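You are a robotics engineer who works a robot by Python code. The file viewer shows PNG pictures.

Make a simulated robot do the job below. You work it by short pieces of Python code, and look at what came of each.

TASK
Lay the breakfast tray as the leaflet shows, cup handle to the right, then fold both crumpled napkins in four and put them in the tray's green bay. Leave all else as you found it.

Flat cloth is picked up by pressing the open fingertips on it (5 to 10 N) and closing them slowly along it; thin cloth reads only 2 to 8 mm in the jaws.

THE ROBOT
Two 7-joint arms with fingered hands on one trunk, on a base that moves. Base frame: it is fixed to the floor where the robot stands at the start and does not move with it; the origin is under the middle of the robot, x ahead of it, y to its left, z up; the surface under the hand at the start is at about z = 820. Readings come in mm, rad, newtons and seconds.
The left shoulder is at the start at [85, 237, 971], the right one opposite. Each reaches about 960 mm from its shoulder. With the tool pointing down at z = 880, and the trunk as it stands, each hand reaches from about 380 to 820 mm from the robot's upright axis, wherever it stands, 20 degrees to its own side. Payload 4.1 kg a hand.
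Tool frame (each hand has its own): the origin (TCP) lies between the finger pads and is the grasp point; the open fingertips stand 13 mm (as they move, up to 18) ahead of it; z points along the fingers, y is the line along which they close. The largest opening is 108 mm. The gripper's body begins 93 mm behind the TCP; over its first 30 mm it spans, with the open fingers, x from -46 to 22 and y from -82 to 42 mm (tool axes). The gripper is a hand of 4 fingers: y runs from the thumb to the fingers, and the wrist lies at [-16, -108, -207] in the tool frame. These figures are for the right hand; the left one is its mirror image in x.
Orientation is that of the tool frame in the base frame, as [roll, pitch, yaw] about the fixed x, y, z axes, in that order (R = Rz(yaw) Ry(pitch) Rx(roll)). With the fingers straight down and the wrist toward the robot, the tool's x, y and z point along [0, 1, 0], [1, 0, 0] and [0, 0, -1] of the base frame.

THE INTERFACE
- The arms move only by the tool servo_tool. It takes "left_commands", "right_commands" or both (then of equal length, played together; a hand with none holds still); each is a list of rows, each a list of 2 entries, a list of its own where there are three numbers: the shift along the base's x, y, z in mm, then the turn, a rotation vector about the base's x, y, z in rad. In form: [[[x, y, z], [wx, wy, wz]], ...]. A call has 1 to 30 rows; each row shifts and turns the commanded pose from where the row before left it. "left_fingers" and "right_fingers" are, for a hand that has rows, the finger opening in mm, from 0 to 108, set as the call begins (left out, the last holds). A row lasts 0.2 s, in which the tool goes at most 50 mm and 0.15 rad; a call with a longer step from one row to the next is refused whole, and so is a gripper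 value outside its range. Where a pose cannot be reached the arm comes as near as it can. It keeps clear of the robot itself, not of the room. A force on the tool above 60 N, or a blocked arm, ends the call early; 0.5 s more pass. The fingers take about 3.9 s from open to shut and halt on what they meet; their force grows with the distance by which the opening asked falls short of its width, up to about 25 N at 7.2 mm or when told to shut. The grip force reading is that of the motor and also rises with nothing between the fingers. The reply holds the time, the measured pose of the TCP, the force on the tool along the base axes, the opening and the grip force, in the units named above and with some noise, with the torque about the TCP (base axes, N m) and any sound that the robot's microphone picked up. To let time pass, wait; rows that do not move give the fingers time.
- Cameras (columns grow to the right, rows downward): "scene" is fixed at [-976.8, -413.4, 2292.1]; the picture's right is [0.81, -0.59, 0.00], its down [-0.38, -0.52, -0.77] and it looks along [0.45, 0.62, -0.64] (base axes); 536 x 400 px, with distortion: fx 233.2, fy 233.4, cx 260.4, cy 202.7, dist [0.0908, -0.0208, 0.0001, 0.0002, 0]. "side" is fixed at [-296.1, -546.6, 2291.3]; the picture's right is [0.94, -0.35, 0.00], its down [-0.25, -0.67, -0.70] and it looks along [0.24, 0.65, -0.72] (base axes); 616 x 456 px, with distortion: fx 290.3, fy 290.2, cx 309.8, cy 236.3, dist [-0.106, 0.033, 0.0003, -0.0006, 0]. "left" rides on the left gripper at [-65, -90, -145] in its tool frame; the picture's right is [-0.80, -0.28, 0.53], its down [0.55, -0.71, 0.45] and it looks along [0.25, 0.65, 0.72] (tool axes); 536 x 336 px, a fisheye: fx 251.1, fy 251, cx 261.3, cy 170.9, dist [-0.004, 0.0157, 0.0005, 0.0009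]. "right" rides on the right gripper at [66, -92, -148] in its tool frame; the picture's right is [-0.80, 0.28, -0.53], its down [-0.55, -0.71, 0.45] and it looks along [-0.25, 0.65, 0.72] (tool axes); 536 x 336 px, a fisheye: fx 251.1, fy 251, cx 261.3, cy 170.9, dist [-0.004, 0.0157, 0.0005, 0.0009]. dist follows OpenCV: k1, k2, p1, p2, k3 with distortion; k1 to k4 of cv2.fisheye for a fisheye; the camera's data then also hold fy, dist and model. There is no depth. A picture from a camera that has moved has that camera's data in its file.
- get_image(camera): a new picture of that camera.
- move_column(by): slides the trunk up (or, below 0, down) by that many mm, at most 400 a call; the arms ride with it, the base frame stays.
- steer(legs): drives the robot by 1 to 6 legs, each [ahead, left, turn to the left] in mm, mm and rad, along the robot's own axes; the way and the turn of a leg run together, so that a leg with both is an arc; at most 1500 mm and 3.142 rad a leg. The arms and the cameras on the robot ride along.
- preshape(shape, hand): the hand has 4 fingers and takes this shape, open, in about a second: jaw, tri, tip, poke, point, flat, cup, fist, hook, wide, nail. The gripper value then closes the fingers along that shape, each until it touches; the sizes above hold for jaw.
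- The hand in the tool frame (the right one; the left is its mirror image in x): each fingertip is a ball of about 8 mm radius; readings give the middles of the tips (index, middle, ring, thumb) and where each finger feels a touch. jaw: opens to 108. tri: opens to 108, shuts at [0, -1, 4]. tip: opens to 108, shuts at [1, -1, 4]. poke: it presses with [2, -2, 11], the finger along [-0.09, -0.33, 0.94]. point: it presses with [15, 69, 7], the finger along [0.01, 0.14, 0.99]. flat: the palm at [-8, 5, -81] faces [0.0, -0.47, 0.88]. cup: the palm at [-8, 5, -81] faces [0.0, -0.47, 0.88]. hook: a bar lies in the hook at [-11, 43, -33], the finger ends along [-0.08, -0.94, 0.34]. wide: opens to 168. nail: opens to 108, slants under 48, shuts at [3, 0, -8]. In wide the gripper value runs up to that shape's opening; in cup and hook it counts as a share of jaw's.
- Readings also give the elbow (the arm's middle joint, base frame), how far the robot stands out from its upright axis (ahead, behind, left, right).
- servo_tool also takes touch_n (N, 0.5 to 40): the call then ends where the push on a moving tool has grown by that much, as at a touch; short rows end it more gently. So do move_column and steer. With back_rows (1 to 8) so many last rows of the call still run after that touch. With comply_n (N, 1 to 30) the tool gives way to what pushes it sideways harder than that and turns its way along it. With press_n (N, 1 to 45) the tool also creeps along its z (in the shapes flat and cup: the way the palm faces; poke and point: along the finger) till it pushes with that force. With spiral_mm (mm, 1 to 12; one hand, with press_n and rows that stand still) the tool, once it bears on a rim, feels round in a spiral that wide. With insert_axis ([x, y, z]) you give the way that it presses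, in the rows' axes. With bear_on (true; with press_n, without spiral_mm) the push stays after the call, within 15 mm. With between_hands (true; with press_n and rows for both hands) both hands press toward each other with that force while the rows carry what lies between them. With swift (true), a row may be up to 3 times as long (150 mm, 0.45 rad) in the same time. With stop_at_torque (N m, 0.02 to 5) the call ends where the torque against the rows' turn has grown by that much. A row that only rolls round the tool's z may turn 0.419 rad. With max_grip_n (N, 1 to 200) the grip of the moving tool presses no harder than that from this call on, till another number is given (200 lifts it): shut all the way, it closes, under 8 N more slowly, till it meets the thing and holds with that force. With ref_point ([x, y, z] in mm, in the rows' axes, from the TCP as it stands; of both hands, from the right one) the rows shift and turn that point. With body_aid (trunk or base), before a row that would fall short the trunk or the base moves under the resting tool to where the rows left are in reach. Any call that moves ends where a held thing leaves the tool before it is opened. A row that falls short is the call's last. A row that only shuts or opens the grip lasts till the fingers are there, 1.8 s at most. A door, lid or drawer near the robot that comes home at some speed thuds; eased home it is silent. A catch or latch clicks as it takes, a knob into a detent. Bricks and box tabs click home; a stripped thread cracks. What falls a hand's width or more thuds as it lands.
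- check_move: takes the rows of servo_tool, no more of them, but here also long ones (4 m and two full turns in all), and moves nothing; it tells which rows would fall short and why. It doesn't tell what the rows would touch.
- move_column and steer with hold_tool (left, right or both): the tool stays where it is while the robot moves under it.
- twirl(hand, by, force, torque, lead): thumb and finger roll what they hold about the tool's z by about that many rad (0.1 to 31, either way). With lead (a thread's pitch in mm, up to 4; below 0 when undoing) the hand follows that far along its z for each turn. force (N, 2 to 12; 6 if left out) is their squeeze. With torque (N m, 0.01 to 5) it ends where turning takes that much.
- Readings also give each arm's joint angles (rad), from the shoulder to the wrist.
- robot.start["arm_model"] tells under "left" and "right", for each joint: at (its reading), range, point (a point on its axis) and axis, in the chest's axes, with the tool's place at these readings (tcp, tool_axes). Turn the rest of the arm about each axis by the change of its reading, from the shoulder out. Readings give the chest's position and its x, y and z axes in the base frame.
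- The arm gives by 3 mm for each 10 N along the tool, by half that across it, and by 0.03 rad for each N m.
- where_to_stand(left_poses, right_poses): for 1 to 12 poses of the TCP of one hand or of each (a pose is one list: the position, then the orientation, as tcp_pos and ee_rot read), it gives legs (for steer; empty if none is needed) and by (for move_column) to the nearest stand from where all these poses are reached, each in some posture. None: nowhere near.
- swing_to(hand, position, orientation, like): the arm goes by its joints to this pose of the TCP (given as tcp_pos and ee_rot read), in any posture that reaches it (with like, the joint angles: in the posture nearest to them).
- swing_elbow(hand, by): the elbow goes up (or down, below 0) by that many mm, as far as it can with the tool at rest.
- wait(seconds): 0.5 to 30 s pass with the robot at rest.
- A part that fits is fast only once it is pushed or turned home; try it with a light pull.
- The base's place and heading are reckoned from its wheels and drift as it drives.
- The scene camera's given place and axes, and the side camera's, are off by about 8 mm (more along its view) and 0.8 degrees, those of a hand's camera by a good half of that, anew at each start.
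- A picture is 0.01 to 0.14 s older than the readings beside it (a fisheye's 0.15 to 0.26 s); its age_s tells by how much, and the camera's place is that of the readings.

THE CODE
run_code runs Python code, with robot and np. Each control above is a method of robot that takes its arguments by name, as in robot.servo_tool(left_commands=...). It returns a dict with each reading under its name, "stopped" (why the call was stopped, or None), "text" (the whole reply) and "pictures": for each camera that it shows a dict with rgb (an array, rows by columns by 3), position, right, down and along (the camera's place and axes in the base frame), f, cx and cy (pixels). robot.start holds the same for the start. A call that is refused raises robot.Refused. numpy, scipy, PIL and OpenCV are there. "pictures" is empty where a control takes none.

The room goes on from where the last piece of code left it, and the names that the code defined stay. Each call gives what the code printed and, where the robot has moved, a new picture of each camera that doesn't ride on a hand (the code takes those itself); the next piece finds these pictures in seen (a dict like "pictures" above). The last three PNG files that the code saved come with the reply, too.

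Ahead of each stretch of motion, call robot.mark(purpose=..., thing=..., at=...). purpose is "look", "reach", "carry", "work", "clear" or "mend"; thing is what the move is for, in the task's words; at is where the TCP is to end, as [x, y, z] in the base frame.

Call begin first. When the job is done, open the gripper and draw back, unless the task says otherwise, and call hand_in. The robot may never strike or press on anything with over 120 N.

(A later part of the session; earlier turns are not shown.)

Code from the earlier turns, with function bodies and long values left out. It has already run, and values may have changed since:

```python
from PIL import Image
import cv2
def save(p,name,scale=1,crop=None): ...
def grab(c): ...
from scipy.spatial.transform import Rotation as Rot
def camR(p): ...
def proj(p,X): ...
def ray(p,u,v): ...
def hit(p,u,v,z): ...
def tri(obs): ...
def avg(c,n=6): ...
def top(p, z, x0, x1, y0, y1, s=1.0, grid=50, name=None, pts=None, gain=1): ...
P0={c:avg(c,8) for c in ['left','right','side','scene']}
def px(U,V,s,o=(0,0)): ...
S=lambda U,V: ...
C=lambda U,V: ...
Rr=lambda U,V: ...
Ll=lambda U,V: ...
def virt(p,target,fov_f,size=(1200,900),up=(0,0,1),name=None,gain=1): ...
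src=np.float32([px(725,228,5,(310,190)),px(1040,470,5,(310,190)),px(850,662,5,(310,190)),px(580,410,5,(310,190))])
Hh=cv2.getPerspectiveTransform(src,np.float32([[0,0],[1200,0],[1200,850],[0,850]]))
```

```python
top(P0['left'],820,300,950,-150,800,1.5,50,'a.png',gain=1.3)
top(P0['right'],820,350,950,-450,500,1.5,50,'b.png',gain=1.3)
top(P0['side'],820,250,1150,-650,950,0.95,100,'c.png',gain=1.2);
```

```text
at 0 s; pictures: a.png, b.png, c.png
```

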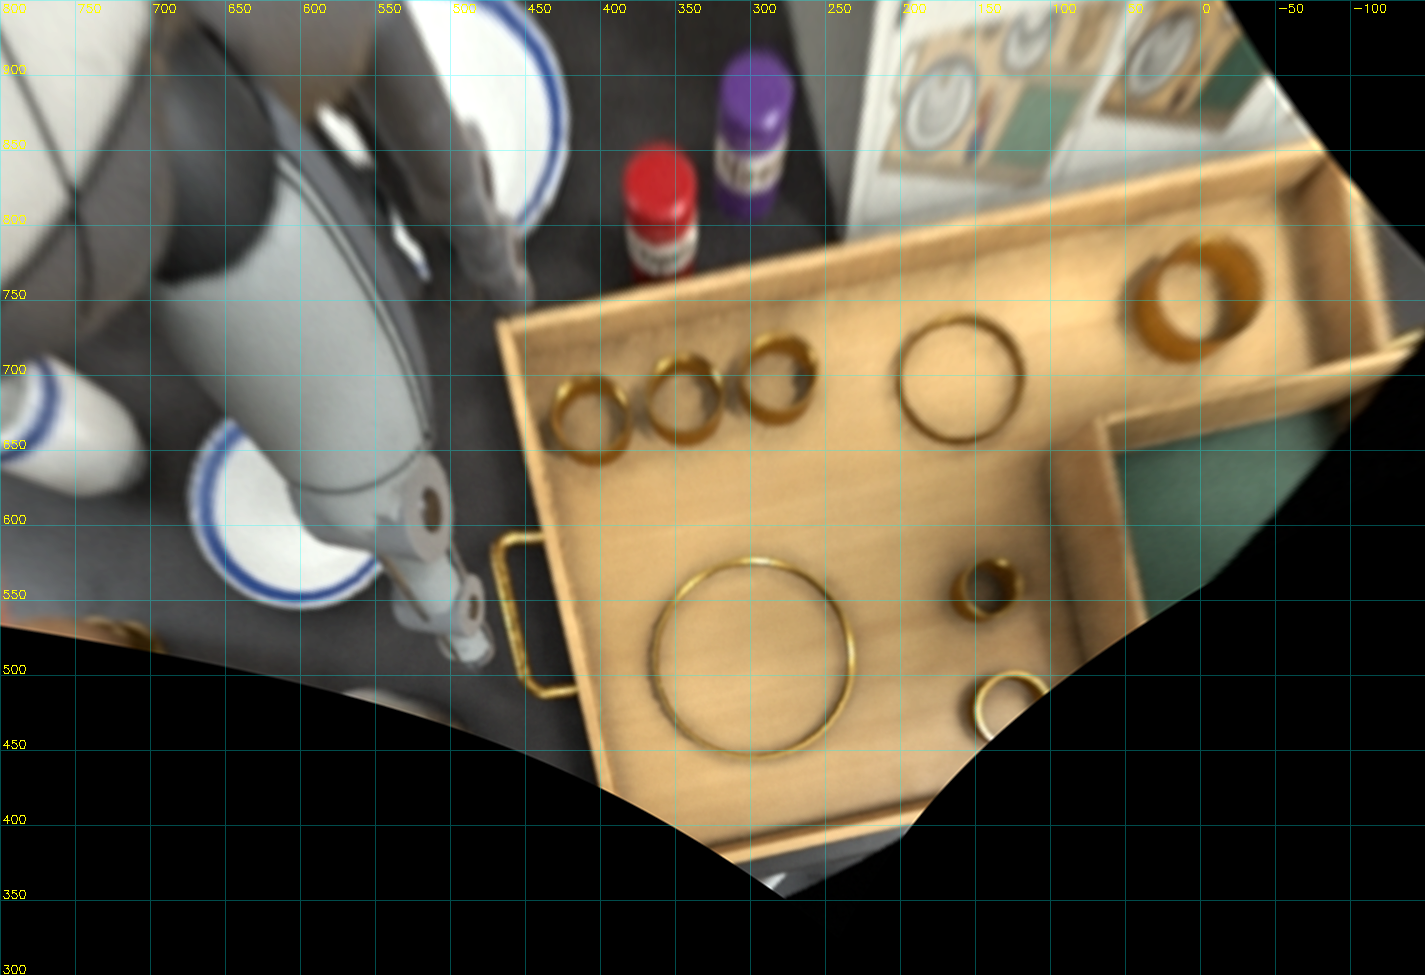

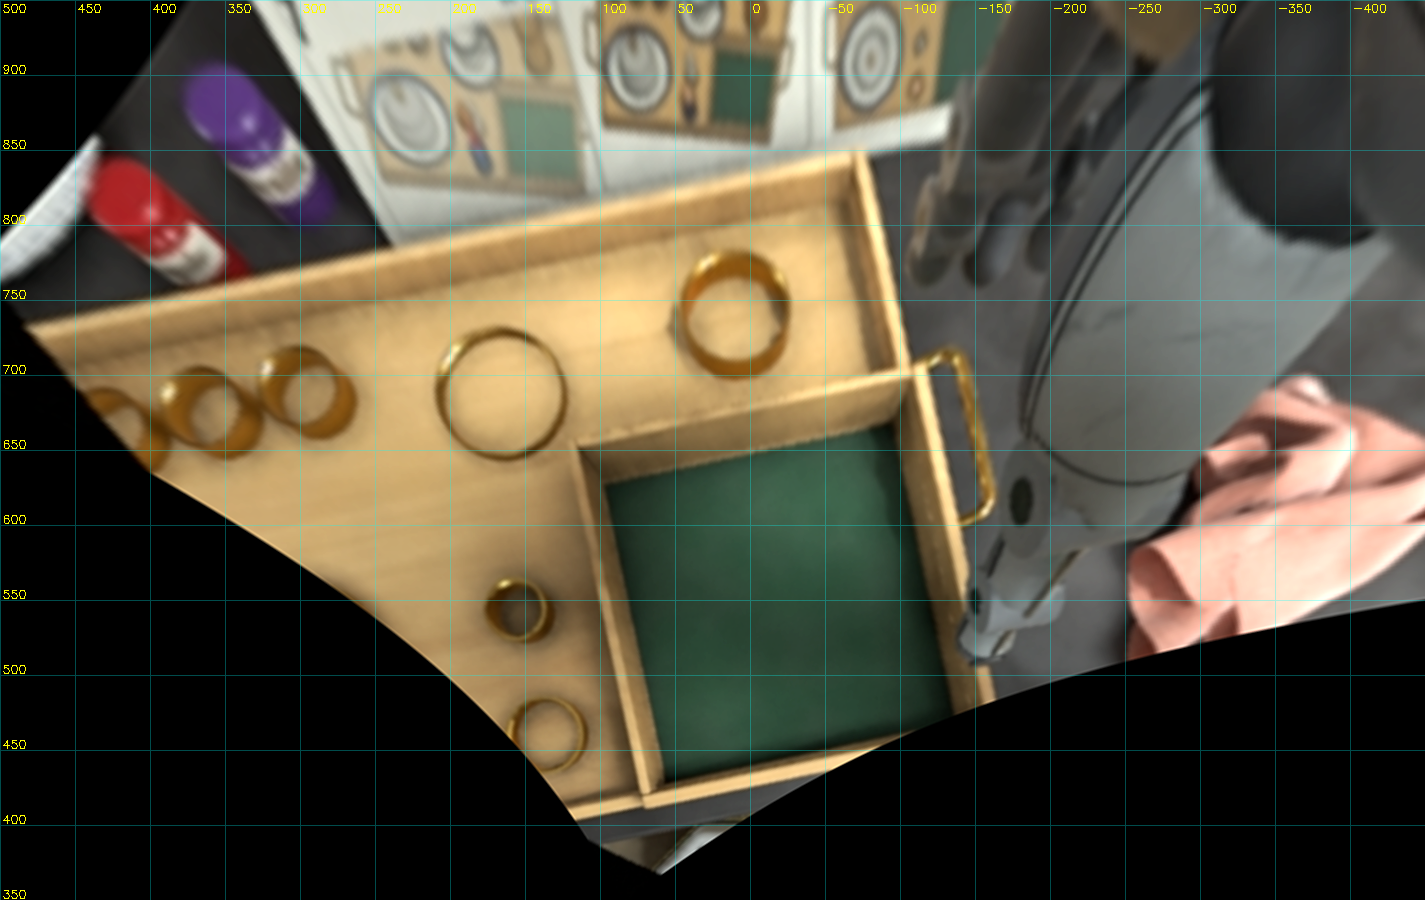

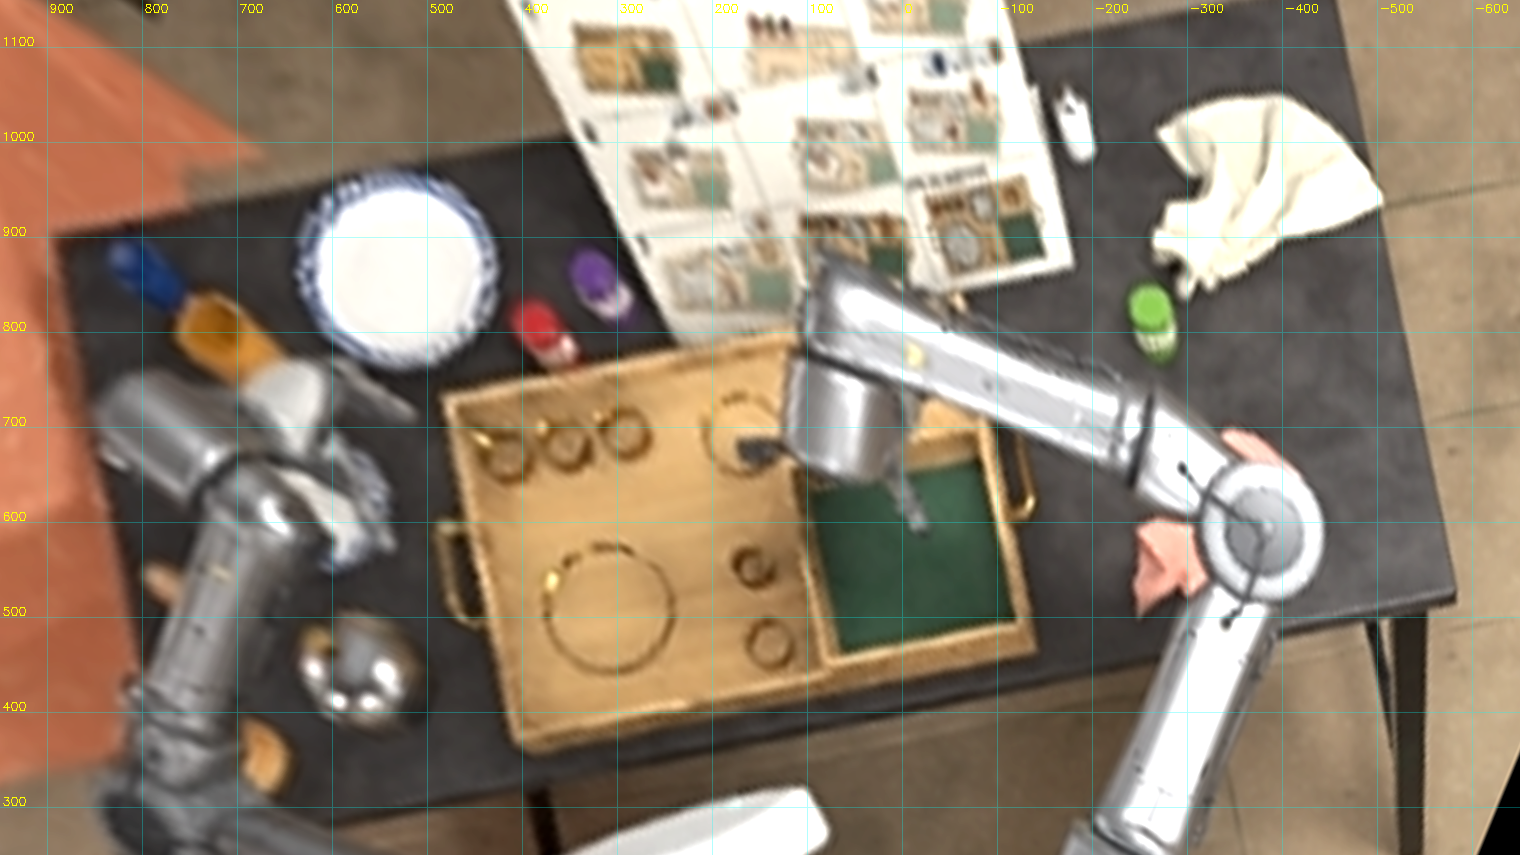

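```python
ST={'r':robot.start}
def Rz(a): return Rot.from_rotvec([0,0,a]).as_matrix()
def Rv(v): return Rot.from_rotvec(v).as_matrix()
RD=np.array([[0,1,0],[1,0,0],[0,0,-1.]]).T
def ori(yaw=0,tilt=0,roll=0):
    # yaw (deg) about z; tilt>0: fingers point forward (along tool y's heading); roll>0: fingers point to the left
    return Rz(np.radians(yaw))@Rv([0,-np.radians(tilt),0])@Rv([np.radians(roll),0,0])@RD
def rpy(R): return [float(a) for a in Rot.from_matrix(R).as_euler('xyz')]
def pose(h,r=None):
    r=r or ST['r']
    return np.array(r[h+'_tcp_pos'],float),Rot.from_euler('xyz',r[h+'_ee_rot']).as_matrix()
def p6(p,R): return [float(a) for a in p]+rpy(R)
def longrow(a,b): return [[float(x) for x in b[0]-a[0]],[float(x) for x in Rot.from_matrix(b[1]@a[1].T).as_rotvec()]]
def chk(h,ws,start=None):
    a=start or pose(h);rows=[]
    for w in ws:
        w=(np.array(w[0],float),w[1]);rows.append(longrow(a,w));a=w
    return robot.check_move(**{h+'_commands':rows})['text']
print(chk('left',[([771,358,930],ori(12)),([771,358,855],ori(12)),([668,410,900],ori(12)),([668,410,860],ori(12)),([825,302,930],ori(12)),([825,302,855],ori(12))]))
print(chk('right',[([790,-270,930],ori(12)),([790,-270,855],ori(12)),([700,0,950],ori(30)),([683,346,930],ori(45)),([683,346,860],ori(45))]))
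print(robot.where_to_stand(left_poses=[p6([771,358,855],ori(12)),p6([825,302,855],ori(12)),p6([668,410,860],ori(12))],right_poses=[p6([790,-270,855],ori(12)),p6([683,346,860],ori(35))]))
print(robot.start['text'])
```

```text
every row is in reach
left fingertips at the last pose, as now bent (base frame): [[885.0, 305.0, 852.0], [882.0, 324.0, 852.0], [879.0, 341.0, 856.0], [763.0, 295.0, 854.0]]
right hand would fall short: row 4, 5 (row 4: joint 7 at its end (1 is at the shoulder); short by 59.0 mm and 0.052 rad; no clear posture reaches the last pose from here; it does with the base 100.0 mm ahead and 0.0 to the left; it does with the tool turned by [0.192, -0.192, 0.0] rad about the base axes; with body_aid the robot looks for a place from which the rows are in reach)
right fingertips at the last pose, as now bent (base frame): [[719.0, 394.0, 857.0], [733.0, 382.0, 857.0], [746.0, 369.0, 861.0], [644.0, 297.0, 859.0]]
{'stopped': None, 'text': 'legs: [[75.0, 150.0, 0.0]]\nby: 0.0', 'legs': [[75.0, 150.0, 0.0]], 'by': 0.0, 'pictures': {}}
time: 0.0
left_tcp_pos: [537.1, 408.4, 984.7]
left_ee_rot: [-3.14, 0.0, 1.572]
left_force: [0.0, 0.0, 0.0]
left_torque: [0.0, 0.0, 0.0]
left_width: 107.5
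left_finger_force: 0.1
left_shape: jaw
left_fingertips: [[-8.6, 60.7, 3.3], [10.4, 62.6, 3.9], [28.0, 62.1, 0.5], [6.5, -60.8, 2.5]]
left_joint angles: [0.754, 1.445, -0.042, 2.189, 1.44, -1.716, 0.826]
left_elbow: [217.0, 598.0, 983.0]
right_tcp_pos: [557.0, -73.5, 987.7]
right_ee_rot: [-3.142, 0.002, 1.573]
right_force: [0.0, 0.0, 0.0]
right_torque: [0.0, 0.0, 0.0]
right_width: 107.8
right_finger_force: 0.0
right_shape: jaw
right_fingertips: [[9.2, 61.0, 3.6], [-10.4, 61.8, 3.3], [-27.9, 61.3, 0.5], [-6.8, -60.8, 2.4]]
right_joint angles: [1.712, 0.934, -0.948, 1.836, -1.796, 1.733, -1.922]
right_elbow: [409.0, -410.0, 1111.0]
trunk travel left (down, up): [-472.0, 468.0]
robot x, y, heading: [6.3, -1.3, 0.001]
stands out: [640.0, 290.0, 680.0, 480.0]
chest position: [3.6, 1.2, 965.1]
chest axes: [[1.0, 0.0, -0.0037], [0.0, 1.0, -0.0012], [0.0037, 0.0012, 1.0]]
at 0 s; pictures: scene, side
```

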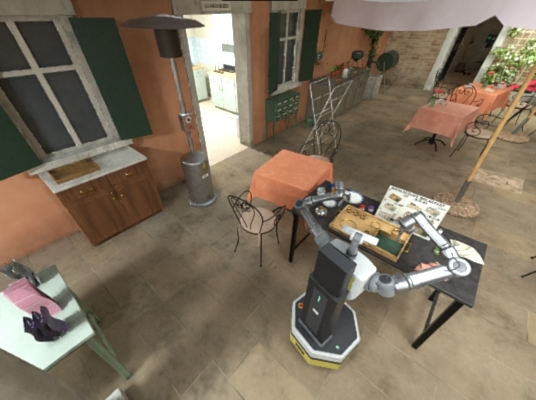

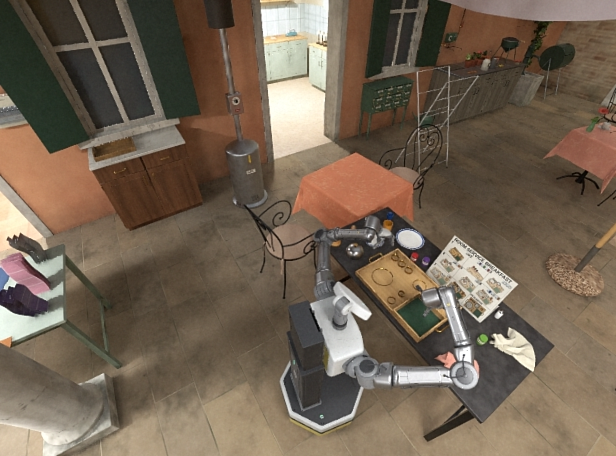

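```python
from scipy.spatial.transform import Slerp
from scipy.interpolate import PchipInterpolator
CMD={h:pose(h) for h in ['left','right']}
LOG=[]
def upd(r):
    ST['r']=r; LOG.append({k:v for k,v in r.items() if k!='pictures'}); return r
def brief(r=None,hs=('left','right'),tips=False):
    r=r or ST['r']
    print('t',r.get('time'),'stopped:',r['stopped'],'| base',r.get('robot x, y, heading'),'chest z',r['chest position'][2])
    for h in hs:
        p,R=pose(h,r)
        print(' ',h,np.round(p,1),'rot',np.round(np.degrees(Rot.from_matrix(R@RD.T).as_euler('xyz')),1),'F',r[h+'_force'],'T',r[h+'_torque'],'w',r[h+'_width'],'g',r[h+'_finger_force'],'q',r[h+'_joint angles'],'elb',r[h+'_elbow'])
        if tips: print('    tips',r[h+'_fingertips'])
    known=('time','left_tcp','left_ee','left_force:','left_torque:','left_width','left_finger_force','left_shape','left_fingertips:','left_joint','left_elbow','right_tcp','right_ee','right_force:','right_torque:','right_width','right_finger_force','right_shape','right_fingertips:','right_joint','right_elbow','trunk','robot x','stands','chest')
    for l in r['text'].split('\n'):
        if not l.startswith(known): print('   >',l)
def path(start,ws,blend=25):
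    # dense path through waypoints with rounded corners; returns (s, pos, rots)
    Pp=[np.array(start[0],float)]+[np.array(w[0],float) for w in ws]
    Rs=[start[1]]
    for w in ws: Rs.append(Rs[-1] if w[1] is None else w[1])
    L=[0]
    for i in range(1,len(Pp)):
        d=max(np.linalg.norm(Pp[i]-Pp[i-1]),Rot.from_matrix(Rs[i]@Rs[i-1].T).magnitude()*310,1e-3);L.append(L[-1]+d)
    L=np.array(L);s=np.linspace(0,L[-1],max(int(L[-1]),3))
    pos=np.stack([np.interp(s,L,np.array(Pp)[:,k]) for k in range(3)],1)
    q=Slerp(L,Rot.from_matrix(np.array(Rs)))(np.clip(s,0,L[-1])).as_quat()
    for i in range(1,len(q)):
        if q[i]@q[i-1]<0:q[i]*=-1
    A=np.hstack([pos,q]);B=A.copy();n=len(s)
    for i in range(n):
        k=min(blend,i,n-1-i);B[i]=A[i-k:i+k+1].mean(0)
    return s,B
def sample(s,B,n):
    # trapezoid-like timing
    w=np.ones(n)
    if n>=4: w[0]=.5;w[-1]=.35;w[-2]=.75
    elif n>=2: w[-1]=.6
    t=np.r_[0,np.cumsum(w)]/w.sum()*s[-1]
    A=np.stack([np.interp(t,s,B[:,k]) for k in range(7)],1)
    return [(a[:3],Rot.from_quat(a[3:]).as_matrix()) for a in A]
def mkrows(left=None,right=None,v=40,blend=25,nmin=1,frm=None):
    ps={h:path((frm or CMD)[h],w,blend) for h,w in (('left',left),('right',right)) if w}
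    Lm=max(p[0][-1] for p in ps.values())
    n=int(np.ceil(Lm/v)); n=n+2 if n>=2 else n+1; n=max(n,nmin)
    out={};ends={}
    for h,(s,B) in ps.items():
        Q=sample(s,B,n);out[h]=[longrow(Q[i],Q[i+1]) for i in range(n)];ends[h]=Q
    return out,ends,n
def sync(h=None):
    for k in ([h] if h else ['left','right']): CMD[k]=pose(k)
def go(left=None,right=None,v=40,lf=None,rf=None,blend=25,hold=0,nmin=1,check=True,quiet=False,tips=False,**kw):
    rows,Q,n=mkrows(left,right,v,blend,nmin)
    for h in rows:
        rows[h]+= [[[0,0,0],[0,0,0]]]*hold; Q[h]+=[Q[h][-1]]*hold
    n+=hold
    if check and n<=30:
        t=robot.check_move(**{h+'_commands':rows[h] for h in rows})['text']
        if 'short' in t: print('NOT MOVED:',t); raise RuntimeError('short')
    for i in range(0,n,30):
        a={h+'_commands':rows[h][i:i+30] for h in rows}
        if lf is not None: a['left_fingers']=lf
        if rf is not None: a['right_fingers']=rf
        r=upd(robot.servo_tool(**a,**kw))
        if r['stopped']:
            for h in rows: sync(h)
            break
        for h in rows:
            CMD[h]=Q[h][min(i+30,n)]
            if 'press_n' in kw or 'comply_n' in kw: sync(h)
    if not quiet:
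        brief(r,list(rows),tips)
        for h in rows: print('  err',h,np.round(pose(h)[0]-Q[h][-1][0],1),np.round(Rot.from_matrix(pose(h)[1]@Q[h][-1][1].T).as_rotvec(),3))
    return r
def grip(lf=None,rf=None,n=2,**kw):
    a={}
    if lf is not None: a['left_commands']=[[[0,0,0],[0,0,0]]]*n;a['left_fingers']=lf
    if rf is not None: a['right_commands']=[[[0,0,0],[0,0,0]]]*n;a['right_fingers']=rf
    r=upd(robot.servo_tool(**a,**kw));brief(r,[h for h in ('left','right') if h+'_commands' in a],True);return r
V=[]
def view(c,tag='',n=6):
    p=avg(c,n);p['cam']=c;p['tag']=tag;p['base']=list(ST['r']['robot x, y, heading']);p['stand']=ST.get('stand',0)
    if c in('left','right'): p['tips']=ST['r'][c+'_fingertips'];p['tcp']=pose(c)
    V.append(p);p['id']=len(V)-1;return p
for c in ['left','right']: view(c,'start',8)
def mark(p,t,at): robot.mark(purpose=p,thing=t,at=[float(a) for a in at])
mark('reach','red jam jar',[771,358,855])
upd(robot.preshape(shape='tri',hand='left'));brief(tips=True,hs=['left'])
mark('reach','green jam jar',[790,-270,855])
upd(robot.preshape(shape='tri',hand='right'));brief(tips=True,hs=['right'])
mark('reach','red and green jam jars',[771,358,855])
go(left=[([655,385,985],ori(12))],right=[([680,-180,985],ori(10))],lf=85,rf=85,tips=True)
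a=view('left','in1');b=view('right','in1');c=view('side')
save(a,'a.png',2.5);save(b,'b.png',2.5);top(c,820,250,1150,-650,950,0.95,100,'c.png',gain=1.2);
```

```text
t 0.9 stopped: None | base [6.3, -1.3, 0.001] chest z 965.1
  left [536.9 408.4 984.4] rot [0.  0.2 0.1] F [0.4, 1.4, 0.8] T [-0.1, 0.16, 0.07] w 105.5 g 0.0 q [0.752, 1.445, -0.04, 2.189, 1.442, -1.714, 0.826] elb [217.0, 598.0, 983.0]
    tips [[-9.9, 60.8, 4.1], [10.4, 62.6, 3.9], [27.6, -8.5, -57.4], [6.5, -60.8, 2.5]]
t 1.8 stopped: None | base [6.3, -1.3, 0.001] chest z 965.1
  right [557.5 -73.4 988. ] rot [-0.1  0.1  0. ] F [-0.3, -0.3, 0.3] T [0.04, 0.03, 0.02] w 105.5 g 0.0 q [1.714, 0.932, -0.949, 1.833, -1.796, 1.735, -1.923] elb [410.0, -409.0, 1111.0]
    tips [[9.8, 60.9, 4.6], [-10.4, 61.8, 3.3], [-27.5, -7.6, -58.1], [-6.8, -60.8, 2.4]]
t 4.3 stopped: None | base [6.3, -1.3, 0.001] chest z 963.0
  left [654.2 384.  986. ] rot [ 0.2 -0.2 11.9] F [-0.7, 0.1, 1.9] T [-0.04, 0.04, 0.03] w 84.1 g 0.1 q [1.134, 1.23, -0.483, 1.906, 1.164, -1.77, 0.941] elb [319.0, 543.0, 991.0]
    tips [[-9.3, 50.1, 4.7], [10.5, 49.4, 4.0], [27.2, -7.6, -60.2], [5.9, -51.1, 1.3]]
  right [ 679.  -180.2  985.8] rot [0.1 0.1 9.9] F [0.1, 0.6, -0.6] T [0.04, -0.12, 0.05] w 88.0 g 0.0 q [1.562, 1.061, -0.915, 1.491, -1.77, 1.477, -2.548] elb [386.0, -463.0, 1073.0]
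    tips [[8.8, 49.5, 5.0], [-9.5, 50.4, 4.5], [-26.3, -8.8, -59.7], [-6.5, -50.1, 3.8]]
   > left joints allow a turn about the tool's z of: [2.094, -2.443]
   > right joints allow a turn about the tool's z of: [2.269, -0.349]
  err left [-0.8 -1.   1. ] [ 0.005 -0.003 -0.001]
  err right [-1.  -0.2  0.8] [ 0.002  0.002 -0.001]
at 4 s; pictures: scene, side, a.png, b.png, c.png
```

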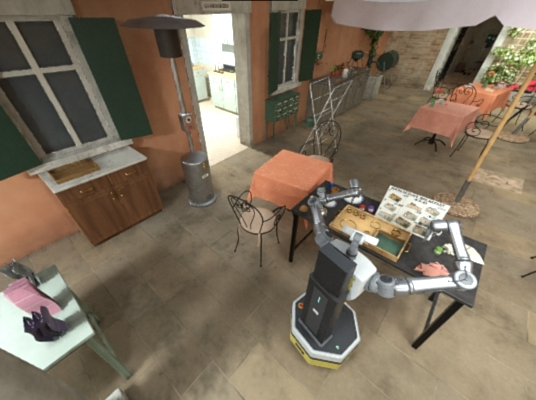

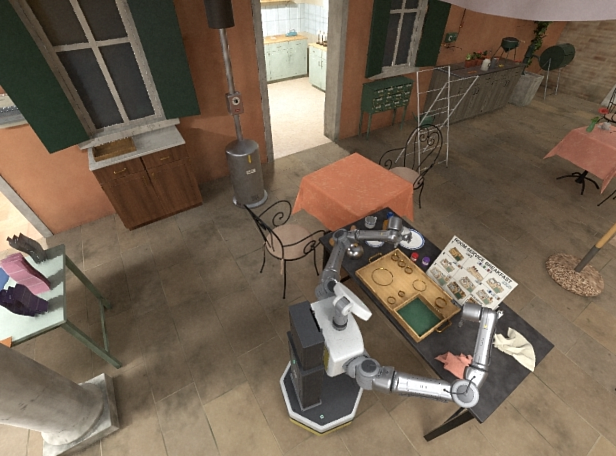

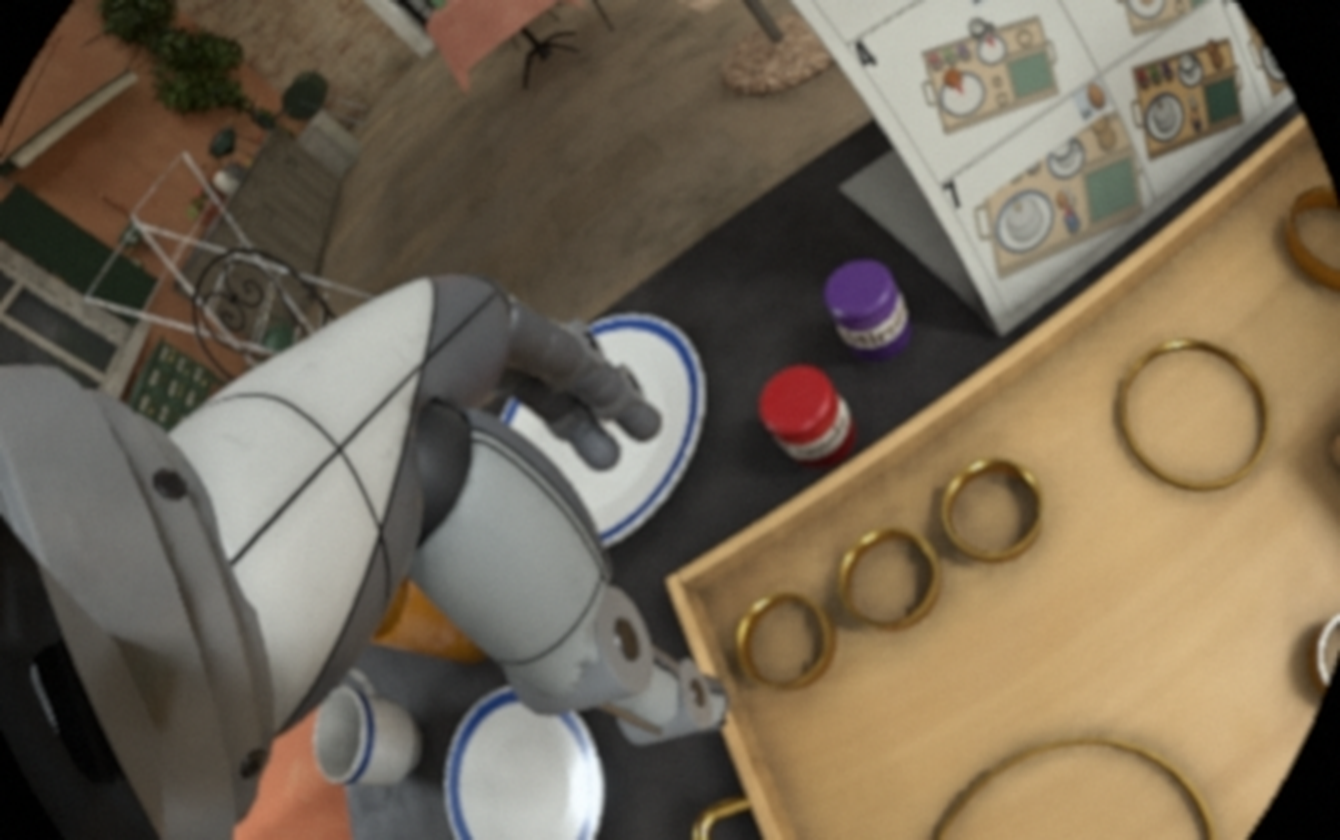

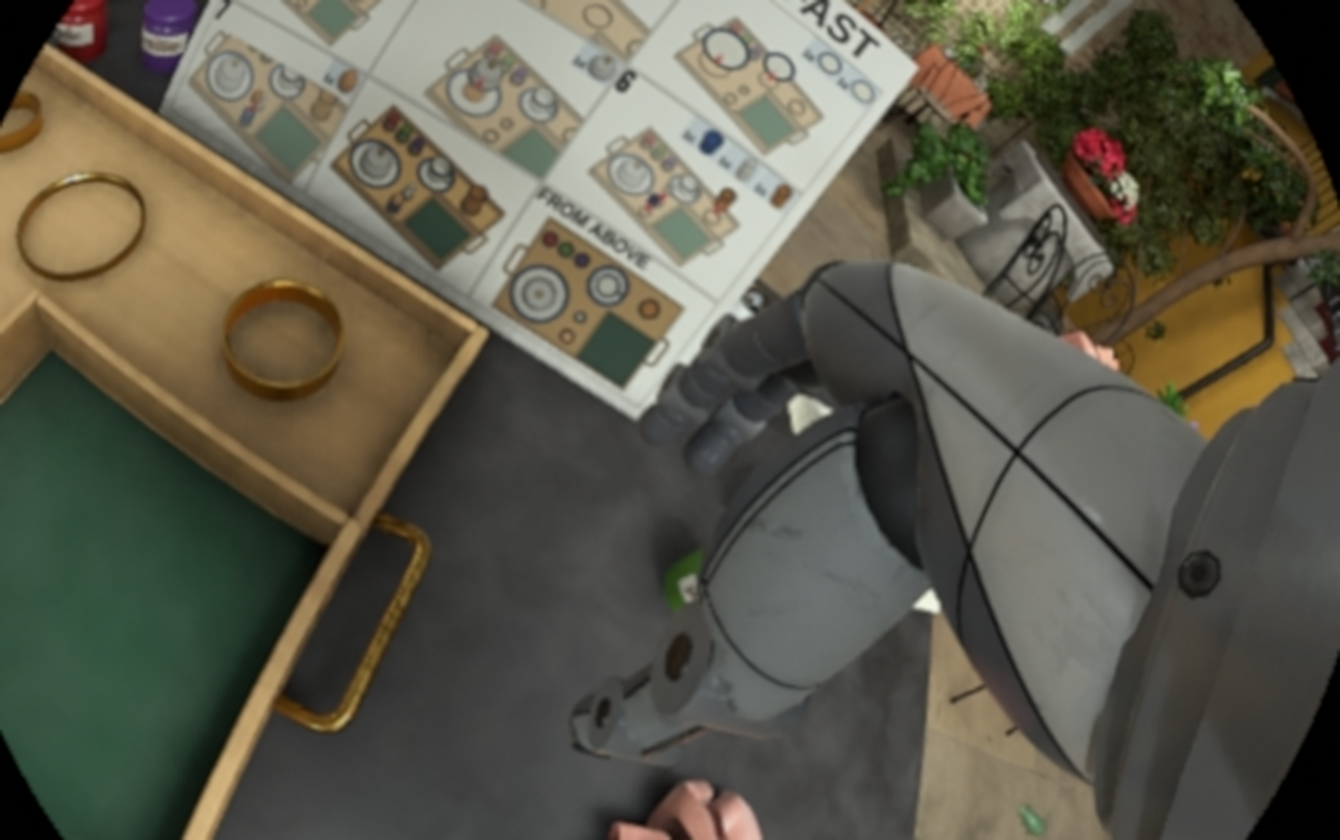

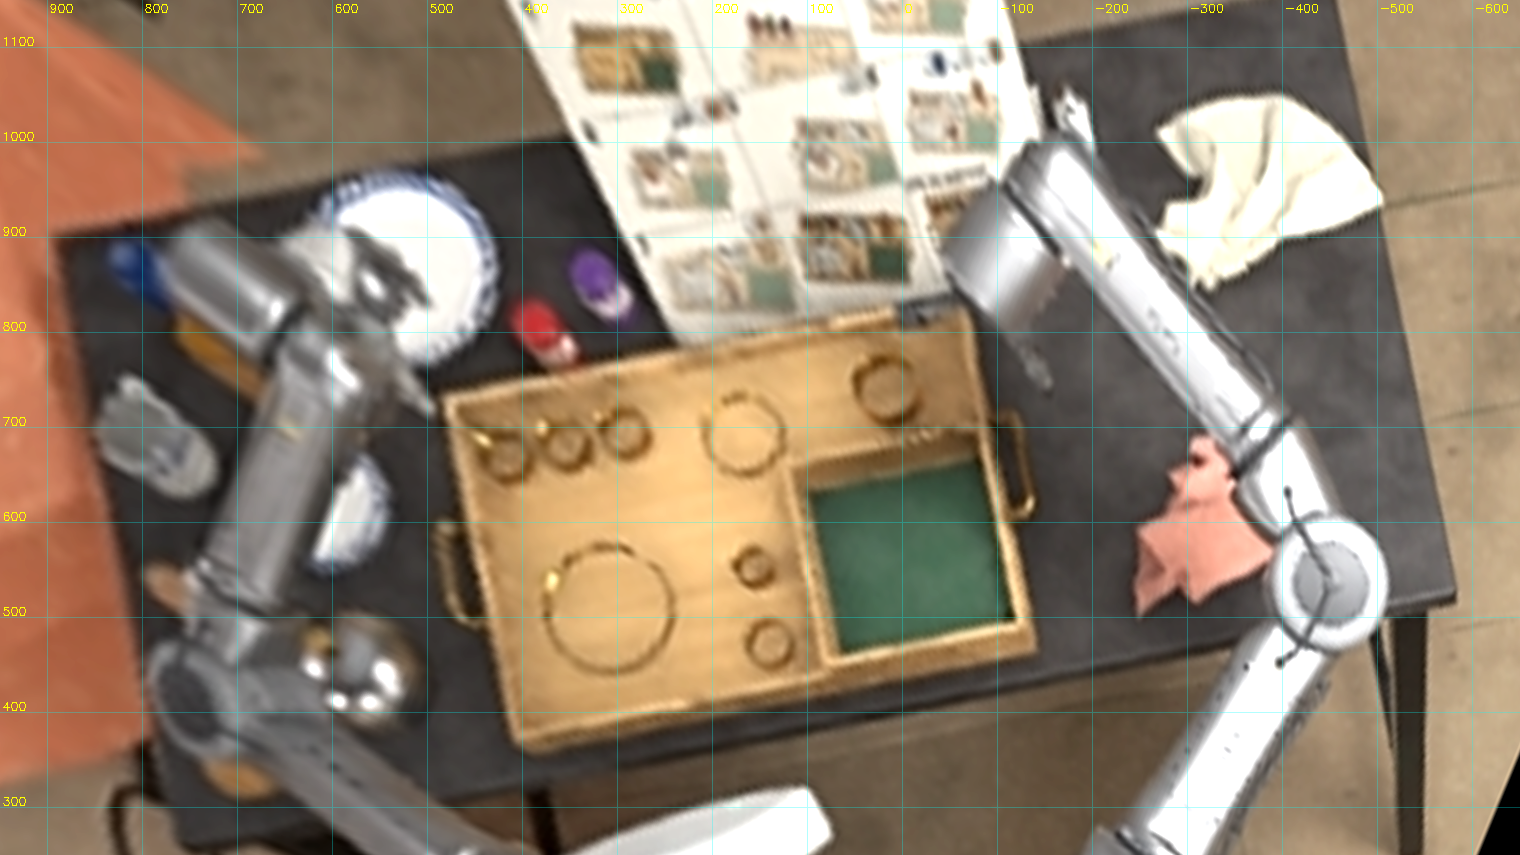

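```python
from scipy.optimize import least_squares
from scipy.sparse import lil_matrix
AM=robot.start['arm_model']
def fk(h,q,chest=None):
    m=AM[h];R=np.eye(3);t=np.zeros(3);pts=[];axs=[]
    for i in range(7):
        p=np.array(m['point'][i]);a=np.array(m['axis'][i]);a=a/np.linalg.norm(a)
        pts.append(R@p+t);axs.append(R@a)
        Ri=Rv(a*(q[i]-m['at'][i]));t=R@(p-Ri@p)+t;R=R@Ri
    tcp=R@np.array(m['tcp'])+t;Rt=R@np.array(m['tool_axes']).T
    if chest is None: chest=(np.array(ST['r']['chest position']),np.array(ST['r']['chest axes']).T)
    c,A=chest
    return c+A@tcp,A@Rt,np.array(pts)@A.T+c,np.array(axs)@A.T
for h in ['left','right']:
    f=fk(h,ST['r'][h+'_joint angles']);print(np.round(f[0],1),np.round(f[2]))
def ik(h,p,R,q0,chest=None,it=60):
    q=np.array(q0,float);rg=np.array(AM[h]['range'])
    for i in range(it):
        t,Rt,pts,ax=fk(h,q,chest)
        e=np.r_[(p-t)/300,Rot.from_matrix(R@Rt.T).as_rotvec()]
        if np.linalg.norm(e)<1e-4:break
        J=np.vstack([np.cross(ax,t-pts).T/300,ax.T])
        dq=J.T@np.linalg.solve(J@J.T+1e-3*np.eye(6),e);dq*=min(1,.3/np.abs(dq).max())
        q=np.clip(q+dq,rg[:,0]+.02,rg[:,1]-.02)
    return q,np.linalg.norm(e[:3])*300,pts
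def sim(h,ws,chest=None,q0=None,start=None):
    q=q0 if q0 is not None else ST['r'][h+'_joint angles'];a=start or CMD[h]
    for w in ws:
        s,B=path(a,[w]);Q=sample(s,B,max(2,int(s[-1]/40)))
        for p,R in Q[1:]: q,e,pts=ik(h,p,R,q,chest)
        a=Q[-1];print(h,np.round(a[0]),'err %.1f'%e,'q',np.round(q,2),'elbow',np.round(pts[3]),'wrist',np.round(pts[5]))
    return q
sim('left',[([771,358,930],ori(12)),([771,358,855],ori(12)),([668,410,900],ori(12)),([668,410,860],ori(12)),([825,302,930],ori(12)),([825,302,855],ori(12))])
sim('right',[([790,-270,930],ori(12)),([790,-270,855],ori(12))])
sim('right',[([790,-270,930],ori(-10)),([790,-270,855],ori(-10))])
virt(V[3],[900,-30,900],1300,(1400,1000),name='a.png',gain=1.2);
virt(V[2],[850,170,900],1300,(1400,1000),name='b.png',gain=1.2);
```

```text
[650.4 382.4 988.3] [[  71.  165.  963.]
 [  90.  235.  975.]
 [ 153.  331.  975.]
 [ 320.  542.  991.]
 [ 396.  488. 1049.]
 [ 540.  375. 1195.]
 [ 573.  382. 1151.]]
[ 675.3 -181.6  987.9] [[  71. -166.  963.]
 [  92. -234.  984.]
 [ 176. -309. 1006.]
 [ 387. -464. 1072.]
 [ 473. -415. 1122.]
 [ 571. -216. 1195.]
 [ 604. -211. 1151.]]
left [771. 358. 930.] err 0.0 q [ 1.23  0.99 -0.67  1.52  0.97 -1.6   0.81] elbow [390. 475. 968.] wrist [ 662.  351. 1137.]
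left [771. 358. 855.] err 0.0 q [ 1.1   0.98 -0.69  1.58  0.9  -1.5   0.86] elbow [377. 485. 926.] wrist [ 662.  351. 1062.]
left [668. 410. 900.] err 0.0 q [ 0.94  1.24 -0.5   1.91  1.07 -1.59  0.92] elbow [296. 558. 949.] wrist [ 559.  403. 1107.]
left [668. 410. 860.] err 0.0 q [ 0.86  1.23 -0.52  1.93  1.01 -1.53  0.94] elbow [287. 562. 930.] wrist [ 559.  403. 1067.]
left [825. 302. 930.] err 0.0 q [ 1.36  0.81 -0.76  1.28  0.91 -1.55  0.79] elbow [433. 410. 981.] wrist [ 716.  295. 1137.]
left [825. 302. 855.] err 0.0 q [ 1.23  0.81 -0.78  1.34  0.85 -1.46  0.85] elbow [424. 422. 936.] wrist [ 716.  295. 1062.]
right [ 790. -270.  930.] err 0.5 q [ 1.47  0.98 -0.95  1.04 -1.74  1.27 -2.98] elbow [ 405. -450. 1035.] wrist [ 687. -308. 1137.]
right [ 790. -270.  855.] err 0.0 q [ 1.35  0.99 -0.96  1.11 -1.77  1.16 -2.95] elbow [ 401. -463.  998.] wrist [ 687. -308. 1062.]
right [ 790. -270.  930.] err 0.0 q [ 1.53  0.97 -1.    1.11 -1.95  1.39 -2.52] elbow [ 410. -439. 1050.] wrist [ 681. -267. 1137.]
right [ 790. -270.  855.] err 0.0 q [ 1.42  0.97 -1.02  1.18 -2.    1.29 -2.45] elbow [ 408. -451. 1013.] wrist [ 681. -267. 1062.]
at 4 s; pictures: a.png, b.png
```

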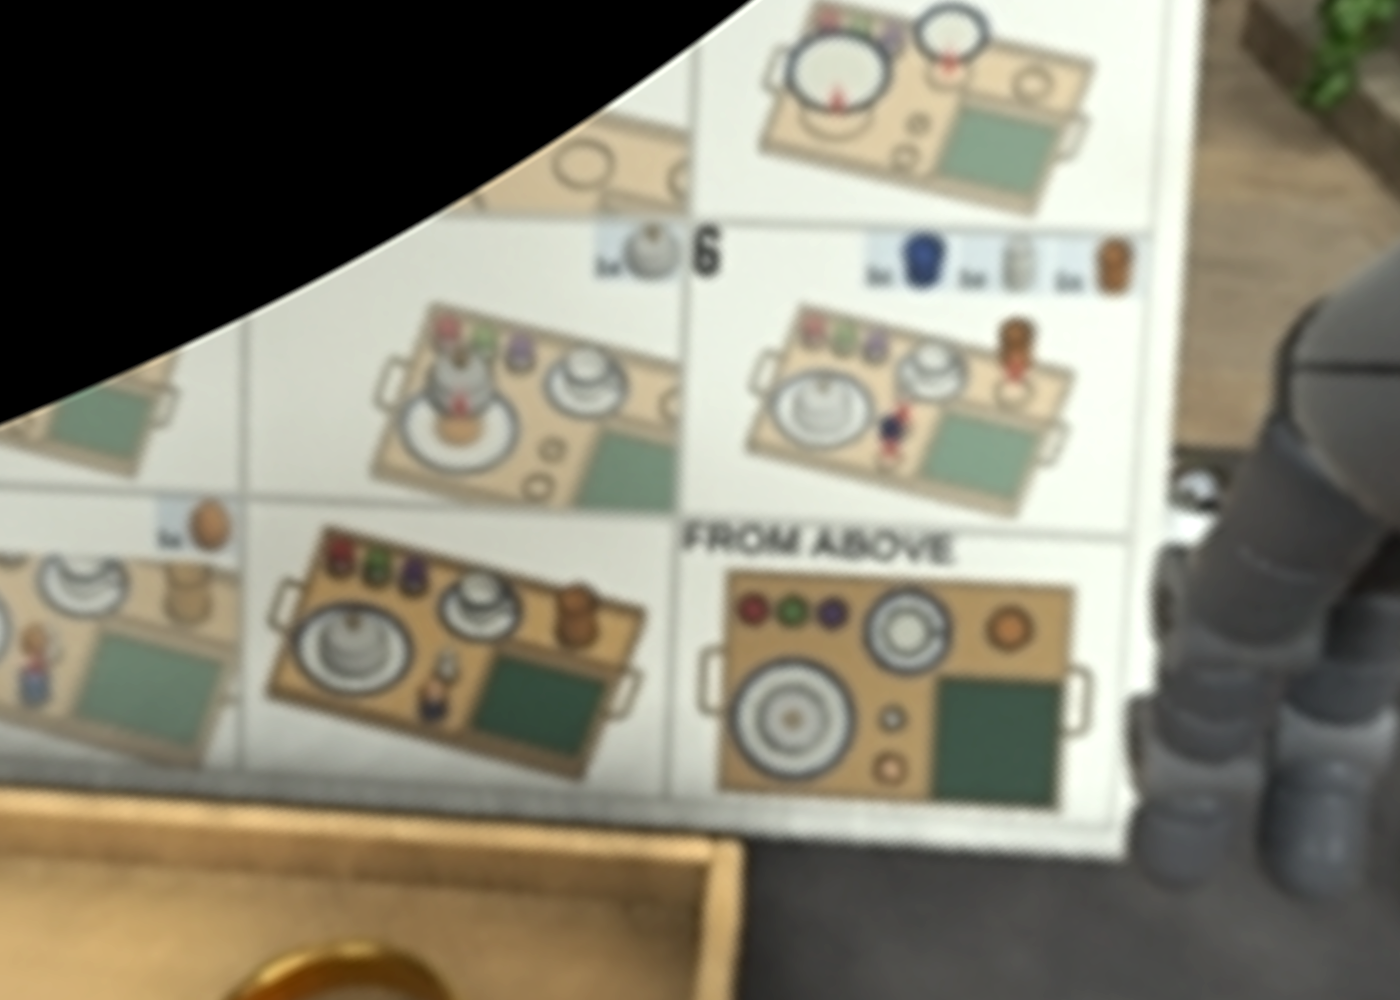

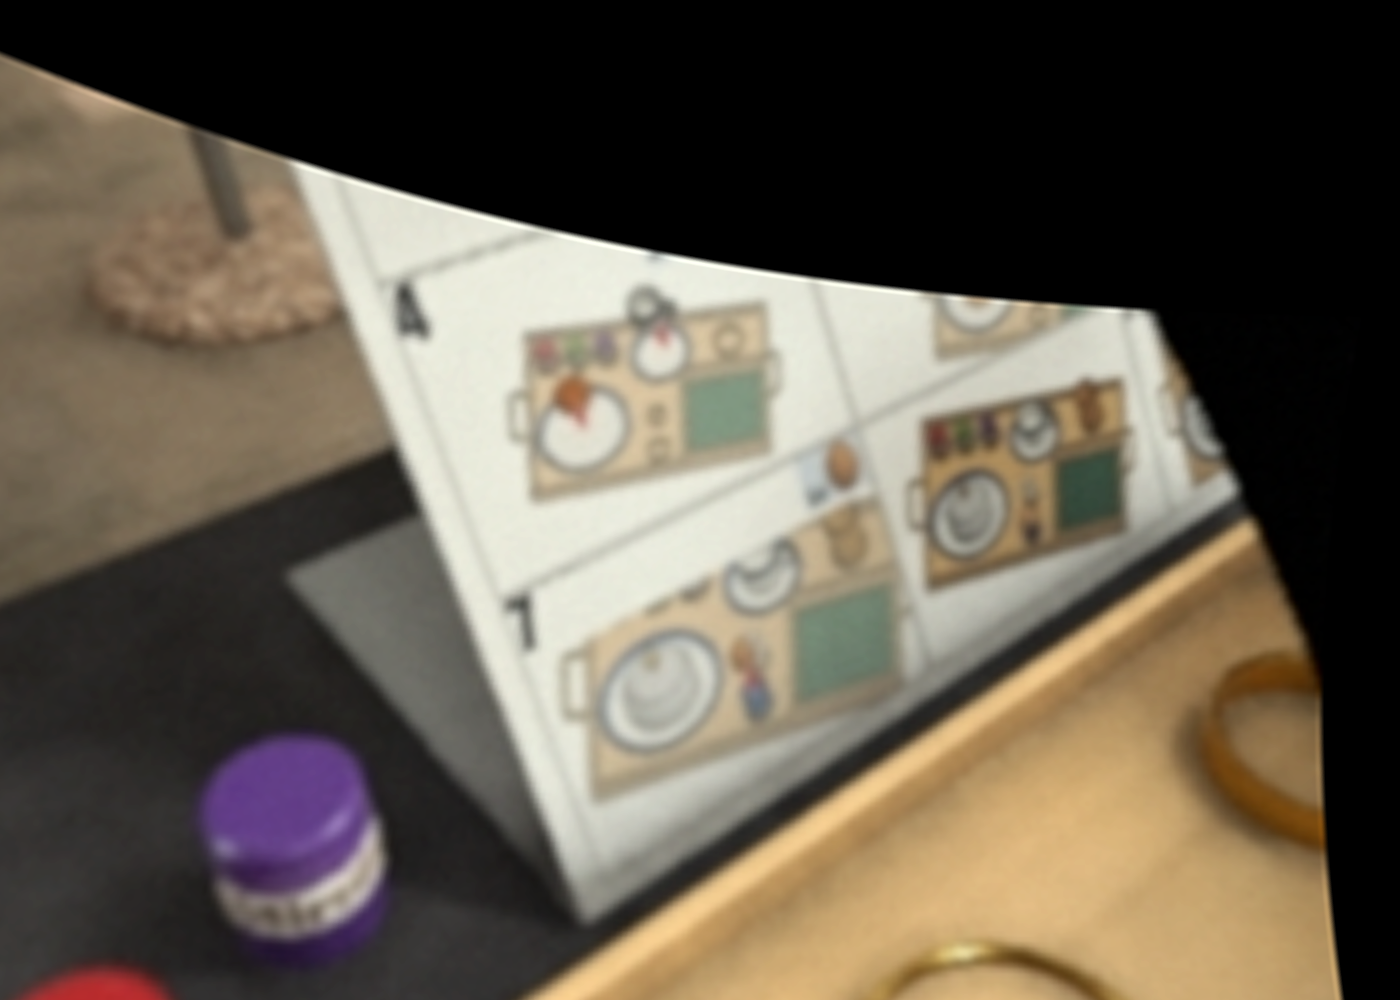

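```python
mark('reach','red and green jam jars',[771,358,855])
upd(robot.move_column(by=140,hold_tool='both'));brief();sync()
go(left=[([768,358,925],ori(12))],right=[([785,-268,930],ori(-10))],lf=75,rf=75,tips=True)
a=view('left','overred');b=view('right','overgreen');c=view('side')
save(a,'a.png',2.5);save(b,'b.png',2.5);top(c,820,250,1150,-650,950,0.95,100,'c.png',gain=1.2);
```

```text
t 7.2 stopped: None | base [6.3, -1.3, 0.001] chest z 1102.4
  left [654.3 384.3 986.4] rot [ 0.2 -0.2 11.9] F [-0.1, 2.3, 3.1] T [-0.35, 0.31, -0.09] w 84.1 g 0.1 q [0.833, 1.218, -0.515, 2.032, 0.976, -1.569, 1.018] elb [285.0, 562.0, 1059.0]
  right [ 679.1 -180.7  985.2] rot [0.1 0.1 9.9] F [0.2, 0.5, 0.4] T [-0.06, -0.11, 0.16] w 88.0 g 0.0 q [1.344, 1.068, -0.972, 1.649, -1.915, 1.292, -2.431] elb [381.0, -485.0, 1145.0]
t 8.8 stopped: None | base [6.3, -1.3, 0.001] chest z 1105.9
  left [767.8 357.  924.7] rot [-0.2  0.2 12. ] F [-1.1, 0.8, 3.5] T [-0.08, 0.16, -0.02] w 73.6 g 0.0 q [0.969, 0.962, -0.696, 1.621, 0.817, -1.422, 0.906] elb [361.0, 493.0, 1029.0]
    tips [[-8.6, 44.5, 3.7], [9.4, 44.3, 3.9], [27.2, -7.6, -60.2], [4.8, -45.5, 1.9]]
  right [ 784.9 -268.3  930.1] rot [ -0.1   0.2 -10.1] F [-1.5, 1.6, 0.6] T [-0.23, -0.4, -0.13] w 73.6 g 0.0 q [1.316, 0.97, -1.033, 1.258, -2.058, 1.225, -2.374] elb [402.0, -460.0, 1124.0]
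    tips [[8.7, 45.9, 4.7], [-10.2, 45.4, 4.3], [-26.3, -8.8, -59.7], [-6.1, -44.4, 2.1]]
   > left joints allow a turn about the tool's z of: [1.745, -1.92]
   > right joints allow a turn about the tool's z of: [1.745, -0.349]
  err left [-0.2 -1.  -0.3] [-0.004  0.003 -0.   ]
  err right [-0.1 -0.3  0.1] [-0.001  0.004 -0.002]
at 9 s; pictures: scene, side, a.png, b.png, c.png
```

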